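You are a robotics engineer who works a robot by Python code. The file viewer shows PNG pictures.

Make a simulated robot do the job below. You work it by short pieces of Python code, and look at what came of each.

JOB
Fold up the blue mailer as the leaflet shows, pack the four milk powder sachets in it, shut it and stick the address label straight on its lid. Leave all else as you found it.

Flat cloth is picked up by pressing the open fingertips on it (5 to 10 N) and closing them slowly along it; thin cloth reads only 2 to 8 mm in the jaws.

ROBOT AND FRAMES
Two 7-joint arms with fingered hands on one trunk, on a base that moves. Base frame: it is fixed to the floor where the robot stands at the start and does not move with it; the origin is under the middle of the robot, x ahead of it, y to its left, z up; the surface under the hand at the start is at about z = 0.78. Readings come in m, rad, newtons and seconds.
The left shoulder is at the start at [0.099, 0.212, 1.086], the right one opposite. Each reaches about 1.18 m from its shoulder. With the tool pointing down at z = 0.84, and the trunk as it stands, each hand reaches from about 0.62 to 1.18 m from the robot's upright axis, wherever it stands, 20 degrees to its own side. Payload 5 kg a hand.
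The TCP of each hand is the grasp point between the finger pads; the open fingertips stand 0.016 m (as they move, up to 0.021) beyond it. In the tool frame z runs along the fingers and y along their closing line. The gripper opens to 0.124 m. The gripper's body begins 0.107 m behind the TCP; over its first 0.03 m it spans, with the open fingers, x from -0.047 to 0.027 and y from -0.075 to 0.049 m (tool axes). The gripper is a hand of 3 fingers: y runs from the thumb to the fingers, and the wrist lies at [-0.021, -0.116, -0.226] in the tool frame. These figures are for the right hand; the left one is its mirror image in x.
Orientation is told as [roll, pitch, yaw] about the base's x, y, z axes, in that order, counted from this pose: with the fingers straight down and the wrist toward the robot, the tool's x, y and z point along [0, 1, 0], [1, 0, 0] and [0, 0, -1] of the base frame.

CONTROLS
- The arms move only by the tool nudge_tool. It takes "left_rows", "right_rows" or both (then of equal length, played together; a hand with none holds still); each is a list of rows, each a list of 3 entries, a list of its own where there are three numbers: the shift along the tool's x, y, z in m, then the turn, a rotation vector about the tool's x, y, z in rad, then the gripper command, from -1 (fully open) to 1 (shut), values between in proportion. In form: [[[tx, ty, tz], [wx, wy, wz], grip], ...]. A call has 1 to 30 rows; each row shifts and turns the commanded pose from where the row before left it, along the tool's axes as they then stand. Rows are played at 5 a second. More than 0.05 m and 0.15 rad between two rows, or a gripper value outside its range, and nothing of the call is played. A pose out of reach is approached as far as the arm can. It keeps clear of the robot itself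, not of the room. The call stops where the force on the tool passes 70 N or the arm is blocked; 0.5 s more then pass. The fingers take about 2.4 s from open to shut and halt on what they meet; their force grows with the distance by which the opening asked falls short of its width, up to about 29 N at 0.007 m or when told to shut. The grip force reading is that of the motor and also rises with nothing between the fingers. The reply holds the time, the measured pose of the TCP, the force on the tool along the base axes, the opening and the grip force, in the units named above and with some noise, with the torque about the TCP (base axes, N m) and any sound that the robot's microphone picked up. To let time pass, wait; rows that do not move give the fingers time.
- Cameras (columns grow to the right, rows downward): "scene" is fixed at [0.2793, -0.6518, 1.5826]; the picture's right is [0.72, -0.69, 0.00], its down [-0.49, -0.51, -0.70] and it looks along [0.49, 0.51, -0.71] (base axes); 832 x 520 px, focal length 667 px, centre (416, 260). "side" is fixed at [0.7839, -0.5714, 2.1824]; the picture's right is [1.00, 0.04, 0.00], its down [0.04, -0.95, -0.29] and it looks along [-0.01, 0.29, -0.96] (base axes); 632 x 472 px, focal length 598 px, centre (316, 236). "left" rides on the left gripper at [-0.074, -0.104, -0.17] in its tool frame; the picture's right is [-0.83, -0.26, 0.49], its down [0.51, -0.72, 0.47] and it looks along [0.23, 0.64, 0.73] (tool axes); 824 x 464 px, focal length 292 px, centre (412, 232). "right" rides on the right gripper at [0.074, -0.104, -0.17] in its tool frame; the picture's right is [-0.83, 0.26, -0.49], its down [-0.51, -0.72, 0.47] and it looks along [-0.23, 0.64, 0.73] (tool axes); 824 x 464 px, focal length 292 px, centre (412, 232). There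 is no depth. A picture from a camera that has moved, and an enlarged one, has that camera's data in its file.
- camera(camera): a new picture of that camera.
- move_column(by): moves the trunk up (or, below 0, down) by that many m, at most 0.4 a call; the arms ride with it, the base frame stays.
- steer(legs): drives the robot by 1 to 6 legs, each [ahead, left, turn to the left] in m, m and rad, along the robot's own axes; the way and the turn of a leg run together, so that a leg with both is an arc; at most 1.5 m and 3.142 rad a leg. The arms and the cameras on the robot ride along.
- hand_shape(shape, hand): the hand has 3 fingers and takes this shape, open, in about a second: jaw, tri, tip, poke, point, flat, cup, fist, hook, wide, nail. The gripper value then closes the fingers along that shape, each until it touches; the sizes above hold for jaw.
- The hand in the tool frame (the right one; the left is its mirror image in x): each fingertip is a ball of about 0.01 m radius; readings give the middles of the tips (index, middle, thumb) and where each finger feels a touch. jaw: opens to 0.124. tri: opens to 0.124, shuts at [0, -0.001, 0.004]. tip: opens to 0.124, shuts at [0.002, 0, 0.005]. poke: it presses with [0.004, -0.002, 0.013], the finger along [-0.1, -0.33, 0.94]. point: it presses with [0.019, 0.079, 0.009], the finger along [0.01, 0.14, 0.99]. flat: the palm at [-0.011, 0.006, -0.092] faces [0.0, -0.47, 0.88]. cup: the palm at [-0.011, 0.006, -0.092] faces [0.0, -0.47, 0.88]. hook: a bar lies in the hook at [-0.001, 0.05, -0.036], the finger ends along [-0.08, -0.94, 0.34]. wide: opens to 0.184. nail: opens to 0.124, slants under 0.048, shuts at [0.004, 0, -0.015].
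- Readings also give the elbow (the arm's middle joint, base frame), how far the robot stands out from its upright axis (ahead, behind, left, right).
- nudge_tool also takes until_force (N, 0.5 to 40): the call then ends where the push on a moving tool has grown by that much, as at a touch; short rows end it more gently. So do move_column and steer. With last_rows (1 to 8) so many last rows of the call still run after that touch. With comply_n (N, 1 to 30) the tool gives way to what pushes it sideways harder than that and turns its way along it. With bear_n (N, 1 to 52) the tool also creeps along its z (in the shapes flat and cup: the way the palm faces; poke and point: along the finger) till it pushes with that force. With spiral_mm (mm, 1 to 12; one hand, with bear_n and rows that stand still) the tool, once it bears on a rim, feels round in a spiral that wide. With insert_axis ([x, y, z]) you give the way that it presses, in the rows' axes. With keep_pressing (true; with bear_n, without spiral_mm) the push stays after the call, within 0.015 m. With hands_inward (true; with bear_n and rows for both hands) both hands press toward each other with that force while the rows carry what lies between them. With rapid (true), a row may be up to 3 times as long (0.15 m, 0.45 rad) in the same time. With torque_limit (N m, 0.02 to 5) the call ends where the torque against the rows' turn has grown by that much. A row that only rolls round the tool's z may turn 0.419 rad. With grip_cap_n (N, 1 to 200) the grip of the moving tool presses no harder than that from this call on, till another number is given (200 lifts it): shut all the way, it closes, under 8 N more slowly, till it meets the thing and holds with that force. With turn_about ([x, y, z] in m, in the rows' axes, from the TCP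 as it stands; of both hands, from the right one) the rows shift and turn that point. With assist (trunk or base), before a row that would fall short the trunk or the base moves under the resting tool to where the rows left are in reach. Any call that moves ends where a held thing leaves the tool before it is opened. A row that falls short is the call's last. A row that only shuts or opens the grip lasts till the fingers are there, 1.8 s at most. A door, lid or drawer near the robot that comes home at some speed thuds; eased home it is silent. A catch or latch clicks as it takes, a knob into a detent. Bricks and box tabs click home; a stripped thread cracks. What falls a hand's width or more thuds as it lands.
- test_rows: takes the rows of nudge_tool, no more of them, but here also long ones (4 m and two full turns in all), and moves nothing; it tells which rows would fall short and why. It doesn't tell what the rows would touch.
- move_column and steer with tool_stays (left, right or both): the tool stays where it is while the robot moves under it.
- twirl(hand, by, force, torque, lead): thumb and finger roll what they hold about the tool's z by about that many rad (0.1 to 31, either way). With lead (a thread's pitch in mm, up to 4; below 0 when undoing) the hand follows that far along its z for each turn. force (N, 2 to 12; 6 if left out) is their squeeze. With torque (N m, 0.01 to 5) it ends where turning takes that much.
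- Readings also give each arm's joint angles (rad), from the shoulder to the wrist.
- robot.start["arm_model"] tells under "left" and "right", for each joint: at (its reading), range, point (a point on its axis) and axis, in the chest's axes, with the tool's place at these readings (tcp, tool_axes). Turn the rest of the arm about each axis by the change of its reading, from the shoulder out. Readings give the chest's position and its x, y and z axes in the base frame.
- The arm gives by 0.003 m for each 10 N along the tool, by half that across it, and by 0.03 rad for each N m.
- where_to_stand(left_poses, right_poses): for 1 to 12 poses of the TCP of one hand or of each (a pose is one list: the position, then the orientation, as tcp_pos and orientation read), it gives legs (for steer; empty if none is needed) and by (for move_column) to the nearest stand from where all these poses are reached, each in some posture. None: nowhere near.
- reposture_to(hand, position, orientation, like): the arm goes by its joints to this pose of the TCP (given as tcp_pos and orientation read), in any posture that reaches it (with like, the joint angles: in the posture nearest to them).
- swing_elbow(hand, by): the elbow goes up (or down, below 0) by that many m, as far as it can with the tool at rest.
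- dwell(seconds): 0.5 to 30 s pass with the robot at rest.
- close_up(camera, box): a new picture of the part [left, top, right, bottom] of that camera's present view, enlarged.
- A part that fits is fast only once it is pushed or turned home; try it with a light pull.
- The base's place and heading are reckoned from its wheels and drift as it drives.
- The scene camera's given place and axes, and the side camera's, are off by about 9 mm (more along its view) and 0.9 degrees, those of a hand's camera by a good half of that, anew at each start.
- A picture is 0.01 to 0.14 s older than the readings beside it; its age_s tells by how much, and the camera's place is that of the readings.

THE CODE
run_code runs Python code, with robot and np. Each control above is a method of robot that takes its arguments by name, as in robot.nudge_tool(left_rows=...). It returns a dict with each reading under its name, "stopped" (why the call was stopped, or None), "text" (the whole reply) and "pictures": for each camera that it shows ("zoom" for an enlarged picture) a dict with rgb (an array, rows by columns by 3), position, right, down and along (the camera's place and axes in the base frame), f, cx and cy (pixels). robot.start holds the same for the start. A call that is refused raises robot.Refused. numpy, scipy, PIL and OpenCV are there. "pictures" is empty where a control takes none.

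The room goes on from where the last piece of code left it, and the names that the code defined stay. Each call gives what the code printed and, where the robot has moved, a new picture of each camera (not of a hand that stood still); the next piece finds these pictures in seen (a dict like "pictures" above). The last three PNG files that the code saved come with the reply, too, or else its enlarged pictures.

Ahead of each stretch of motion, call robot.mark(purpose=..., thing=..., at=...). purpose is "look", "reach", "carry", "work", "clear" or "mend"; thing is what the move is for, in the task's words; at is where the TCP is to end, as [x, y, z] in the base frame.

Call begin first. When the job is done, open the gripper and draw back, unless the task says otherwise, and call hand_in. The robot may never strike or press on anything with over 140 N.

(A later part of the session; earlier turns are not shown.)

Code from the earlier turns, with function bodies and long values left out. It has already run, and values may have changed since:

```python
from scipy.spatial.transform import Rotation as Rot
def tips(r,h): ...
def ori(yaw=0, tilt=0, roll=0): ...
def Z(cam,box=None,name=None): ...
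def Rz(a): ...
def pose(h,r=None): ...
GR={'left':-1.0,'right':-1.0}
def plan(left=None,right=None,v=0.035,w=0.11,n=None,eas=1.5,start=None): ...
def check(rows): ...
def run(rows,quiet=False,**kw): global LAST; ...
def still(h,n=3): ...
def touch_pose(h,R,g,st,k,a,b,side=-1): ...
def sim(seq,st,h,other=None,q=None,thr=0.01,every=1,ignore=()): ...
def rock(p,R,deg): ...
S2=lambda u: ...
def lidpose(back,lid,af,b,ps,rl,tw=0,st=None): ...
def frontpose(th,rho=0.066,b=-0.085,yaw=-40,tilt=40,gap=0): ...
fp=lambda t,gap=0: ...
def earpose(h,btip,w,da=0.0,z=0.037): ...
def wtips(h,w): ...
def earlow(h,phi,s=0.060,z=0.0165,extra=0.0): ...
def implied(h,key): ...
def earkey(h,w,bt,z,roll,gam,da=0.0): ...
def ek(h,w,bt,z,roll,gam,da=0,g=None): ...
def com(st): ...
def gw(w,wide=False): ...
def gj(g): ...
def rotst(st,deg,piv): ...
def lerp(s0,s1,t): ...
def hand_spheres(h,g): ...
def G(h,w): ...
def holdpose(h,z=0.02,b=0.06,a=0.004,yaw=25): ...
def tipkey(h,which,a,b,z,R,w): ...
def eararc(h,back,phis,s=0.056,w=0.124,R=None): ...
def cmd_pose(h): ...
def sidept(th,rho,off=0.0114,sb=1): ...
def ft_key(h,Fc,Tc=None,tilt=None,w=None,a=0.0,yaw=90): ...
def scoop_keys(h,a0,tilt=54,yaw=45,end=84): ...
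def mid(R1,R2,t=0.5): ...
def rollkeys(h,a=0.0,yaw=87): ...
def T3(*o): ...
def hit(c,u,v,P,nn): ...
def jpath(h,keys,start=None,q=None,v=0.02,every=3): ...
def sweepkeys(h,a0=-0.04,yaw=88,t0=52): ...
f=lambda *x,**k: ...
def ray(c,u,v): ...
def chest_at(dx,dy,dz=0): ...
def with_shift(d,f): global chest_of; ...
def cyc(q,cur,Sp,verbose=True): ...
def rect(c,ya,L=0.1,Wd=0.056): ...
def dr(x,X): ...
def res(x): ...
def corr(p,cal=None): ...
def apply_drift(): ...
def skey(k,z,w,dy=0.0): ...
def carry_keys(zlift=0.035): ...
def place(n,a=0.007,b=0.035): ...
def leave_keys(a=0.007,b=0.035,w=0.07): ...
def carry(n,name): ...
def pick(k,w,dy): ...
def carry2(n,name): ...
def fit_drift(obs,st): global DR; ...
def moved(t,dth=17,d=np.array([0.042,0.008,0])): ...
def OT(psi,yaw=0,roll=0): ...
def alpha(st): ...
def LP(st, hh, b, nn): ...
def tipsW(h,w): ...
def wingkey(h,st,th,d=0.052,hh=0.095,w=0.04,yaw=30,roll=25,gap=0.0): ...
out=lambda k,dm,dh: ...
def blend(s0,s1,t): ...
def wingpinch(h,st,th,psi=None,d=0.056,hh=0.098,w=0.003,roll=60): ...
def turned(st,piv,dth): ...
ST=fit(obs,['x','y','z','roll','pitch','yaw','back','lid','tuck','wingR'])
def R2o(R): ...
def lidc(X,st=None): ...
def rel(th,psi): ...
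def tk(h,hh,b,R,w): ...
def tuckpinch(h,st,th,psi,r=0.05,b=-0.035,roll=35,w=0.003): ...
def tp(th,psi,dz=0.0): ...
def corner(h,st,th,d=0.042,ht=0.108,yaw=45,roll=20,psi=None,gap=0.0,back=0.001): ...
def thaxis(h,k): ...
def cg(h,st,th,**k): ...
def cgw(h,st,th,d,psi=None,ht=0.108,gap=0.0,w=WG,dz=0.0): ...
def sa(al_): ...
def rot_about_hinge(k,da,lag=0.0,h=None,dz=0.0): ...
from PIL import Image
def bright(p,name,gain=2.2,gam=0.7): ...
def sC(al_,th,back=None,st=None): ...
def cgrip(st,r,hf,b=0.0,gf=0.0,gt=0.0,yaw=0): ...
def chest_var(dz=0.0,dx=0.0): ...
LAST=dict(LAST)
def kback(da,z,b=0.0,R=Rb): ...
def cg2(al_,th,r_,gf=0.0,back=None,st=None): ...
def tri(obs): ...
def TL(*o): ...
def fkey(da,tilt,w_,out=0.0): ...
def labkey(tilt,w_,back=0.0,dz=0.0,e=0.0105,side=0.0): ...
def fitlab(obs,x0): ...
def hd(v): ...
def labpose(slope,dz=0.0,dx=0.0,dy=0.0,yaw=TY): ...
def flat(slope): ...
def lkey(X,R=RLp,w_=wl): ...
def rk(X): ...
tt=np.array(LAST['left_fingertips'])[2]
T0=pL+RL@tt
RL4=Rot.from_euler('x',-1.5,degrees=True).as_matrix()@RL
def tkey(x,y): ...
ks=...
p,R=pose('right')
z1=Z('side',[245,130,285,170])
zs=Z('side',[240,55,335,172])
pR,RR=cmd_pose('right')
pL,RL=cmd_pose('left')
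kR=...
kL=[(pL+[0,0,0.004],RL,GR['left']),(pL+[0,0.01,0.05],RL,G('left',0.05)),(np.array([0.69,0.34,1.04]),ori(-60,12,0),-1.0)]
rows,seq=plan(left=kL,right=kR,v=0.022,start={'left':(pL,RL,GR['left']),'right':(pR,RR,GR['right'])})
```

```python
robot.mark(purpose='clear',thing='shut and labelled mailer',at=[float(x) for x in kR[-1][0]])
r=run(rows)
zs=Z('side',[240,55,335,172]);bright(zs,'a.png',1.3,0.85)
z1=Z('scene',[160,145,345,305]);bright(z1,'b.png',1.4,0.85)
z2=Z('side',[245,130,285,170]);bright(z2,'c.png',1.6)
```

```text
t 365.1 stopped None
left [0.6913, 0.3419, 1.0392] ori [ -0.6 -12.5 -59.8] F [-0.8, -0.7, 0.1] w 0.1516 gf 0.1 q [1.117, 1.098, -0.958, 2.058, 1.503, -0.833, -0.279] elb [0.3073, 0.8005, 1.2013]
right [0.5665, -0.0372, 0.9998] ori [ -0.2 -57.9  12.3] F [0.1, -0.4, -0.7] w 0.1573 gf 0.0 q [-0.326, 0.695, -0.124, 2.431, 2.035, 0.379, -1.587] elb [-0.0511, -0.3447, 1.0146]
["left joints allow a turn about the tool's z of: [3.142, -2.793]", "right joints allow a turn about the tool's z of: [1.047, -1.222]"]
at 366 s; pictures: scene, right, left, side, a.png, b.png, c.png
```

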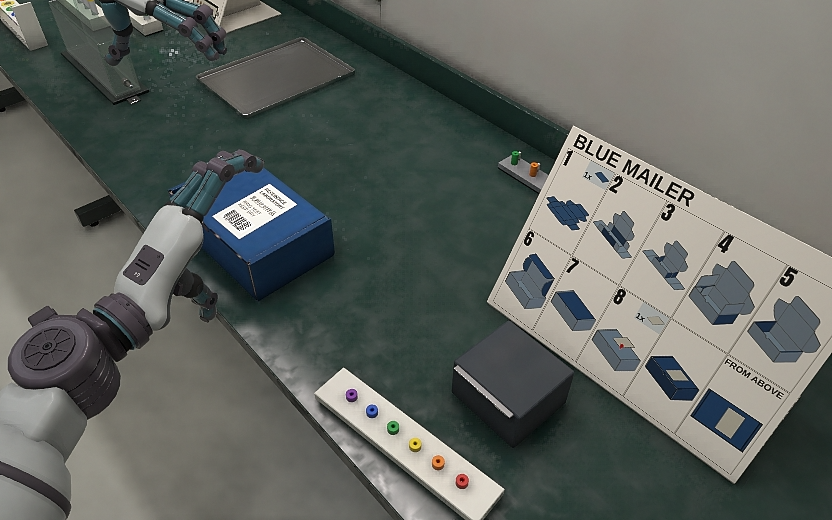

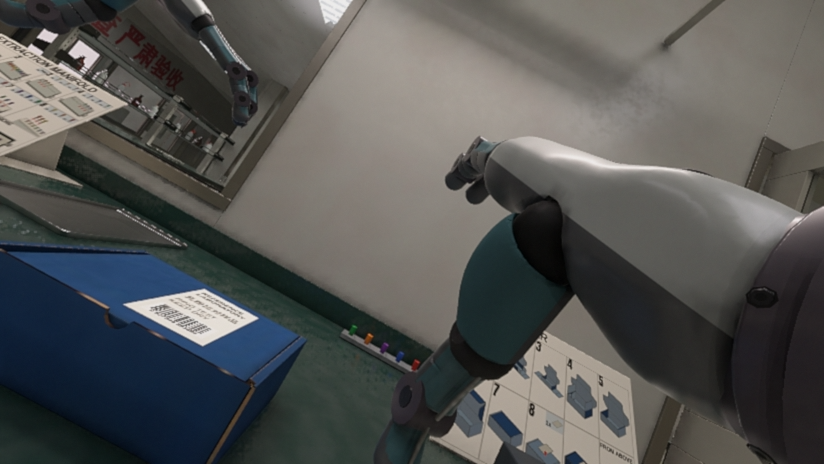

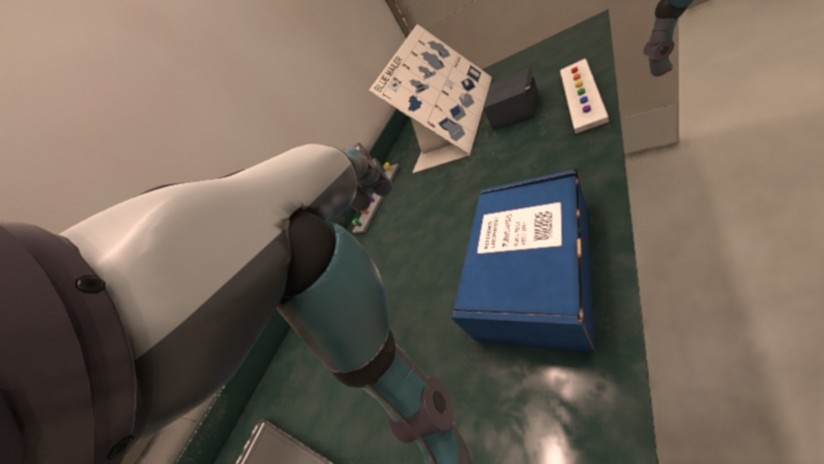

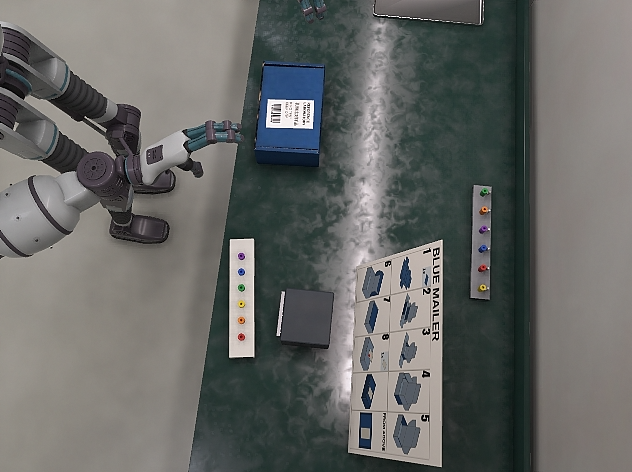

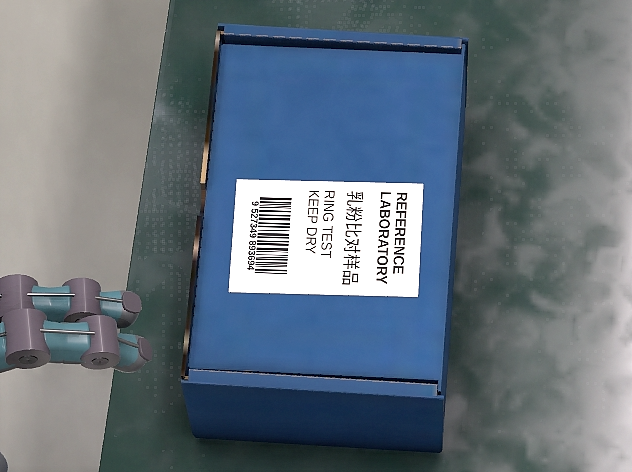

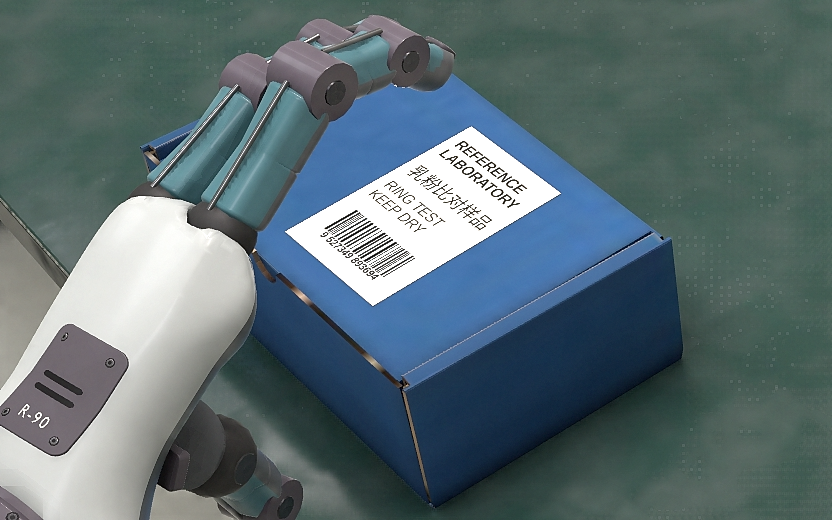

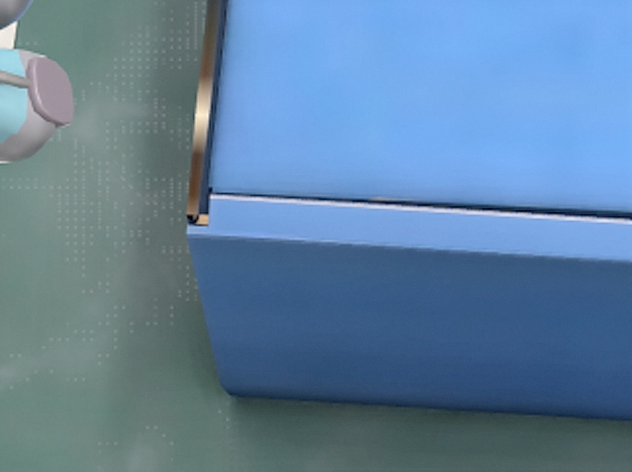

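```python
r=robot.dwell(seconds=3);LAST=dict(LAST);LAST.update(r);print(r['left_width'],r['right_width'],[l for l in r['text'].split('\n') if 'heard' in l])
zs2=Z('side',[240,55,335,172]);z12=Z('scene',[160,145,345,305])
print('change while waiting',np.abs(zs2['rgb'][20:460,170:480].astype(int)-zs['rgb'][20:460,170:480]).mean().round(1))
cl,Rl_=fitlab([(zs,237,179,'NL'),(zs,229,292,'NR'),(zs,423,183,'FL'),(zs,418,296,'FR'),(z1,286,231,'NL'),(z1,373,306,'NR'),(z1,471,127,'FL'),(z1,560,193,'FR')],[0.6875,0.14,0.862,0,-1,0])
a=robot.start['pictures']['scene']['rgb'];b=Z('scene')['rgb'];Image.fromarray(np.vstack([a,b]).astype('uint8')).save('a.png')
a=robot.start['pictures']['side']['rgb'];b=Z('side')['rgb'];Image.fromarray(np.hstack([a,b]).astype('uint8')).save('b.png')
bright(z12,'c.png',1.4,0.85)
```

```text
0.1838 0.1836 []
change while waiting 1.0
centre [0.6881 0.1401 0.8617] rpy [-0.1 -1.7  1.2] res [0.4 0.4 0.3 0.3 0.7 0.  0.2 0.5]
at 369 s; pictures: scene, side, a.png, b.png, c.png
```

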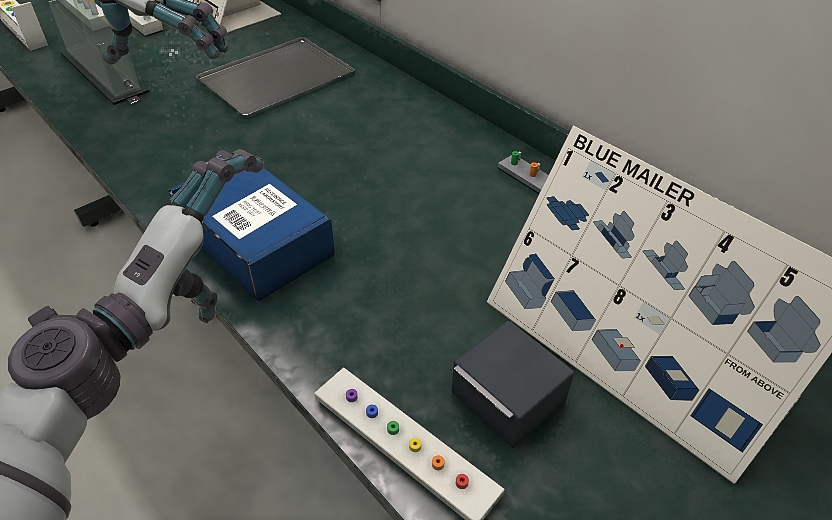

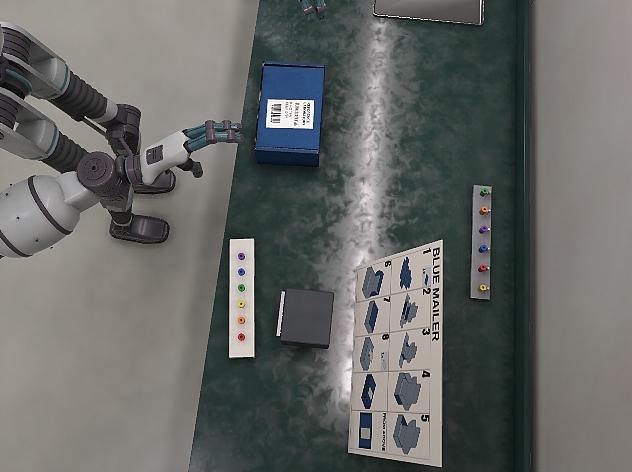

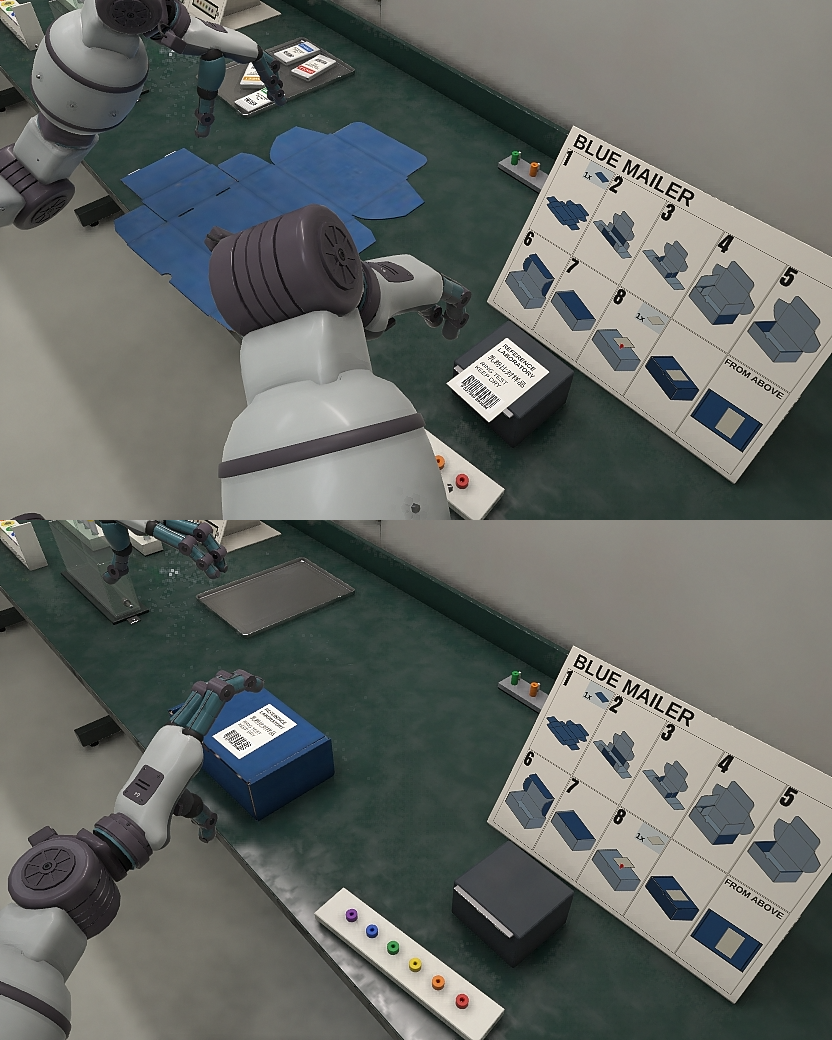

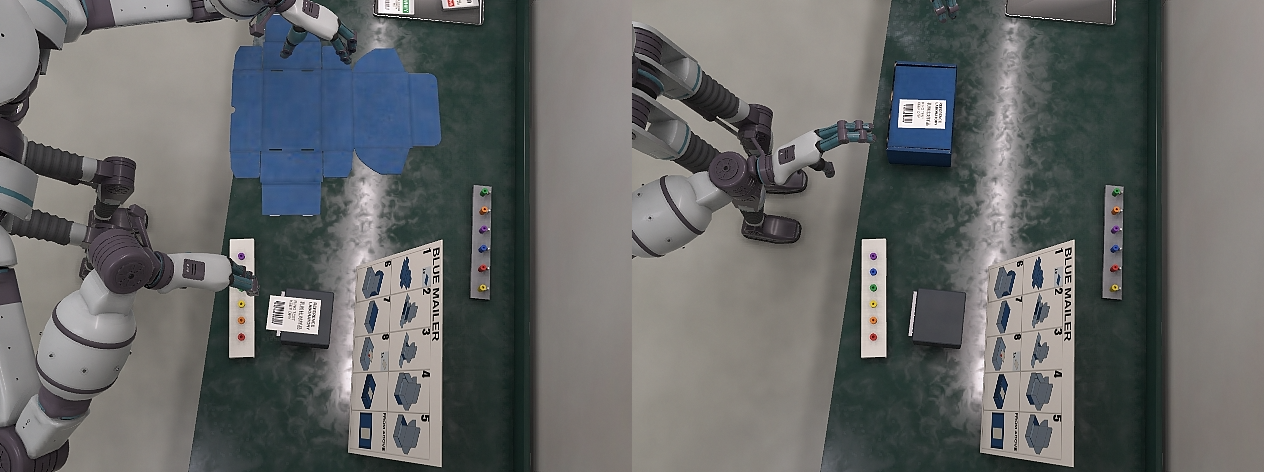

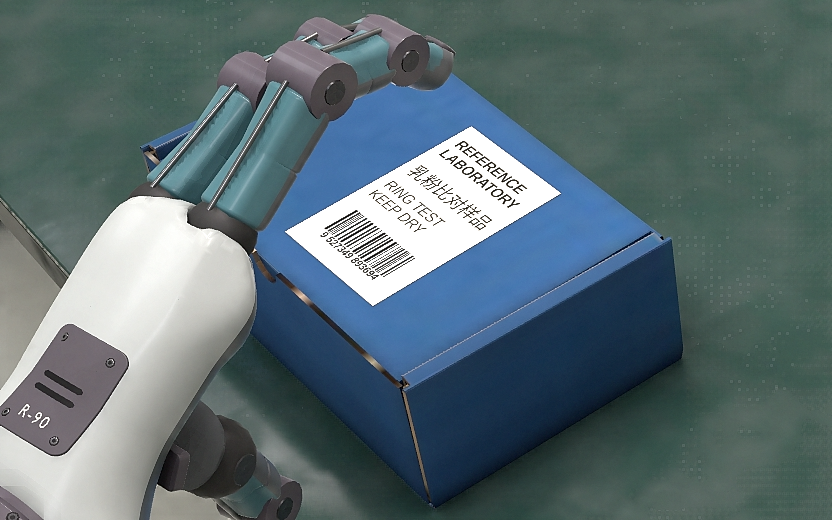

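Request:
hand_in()

```text
Handed in.
```

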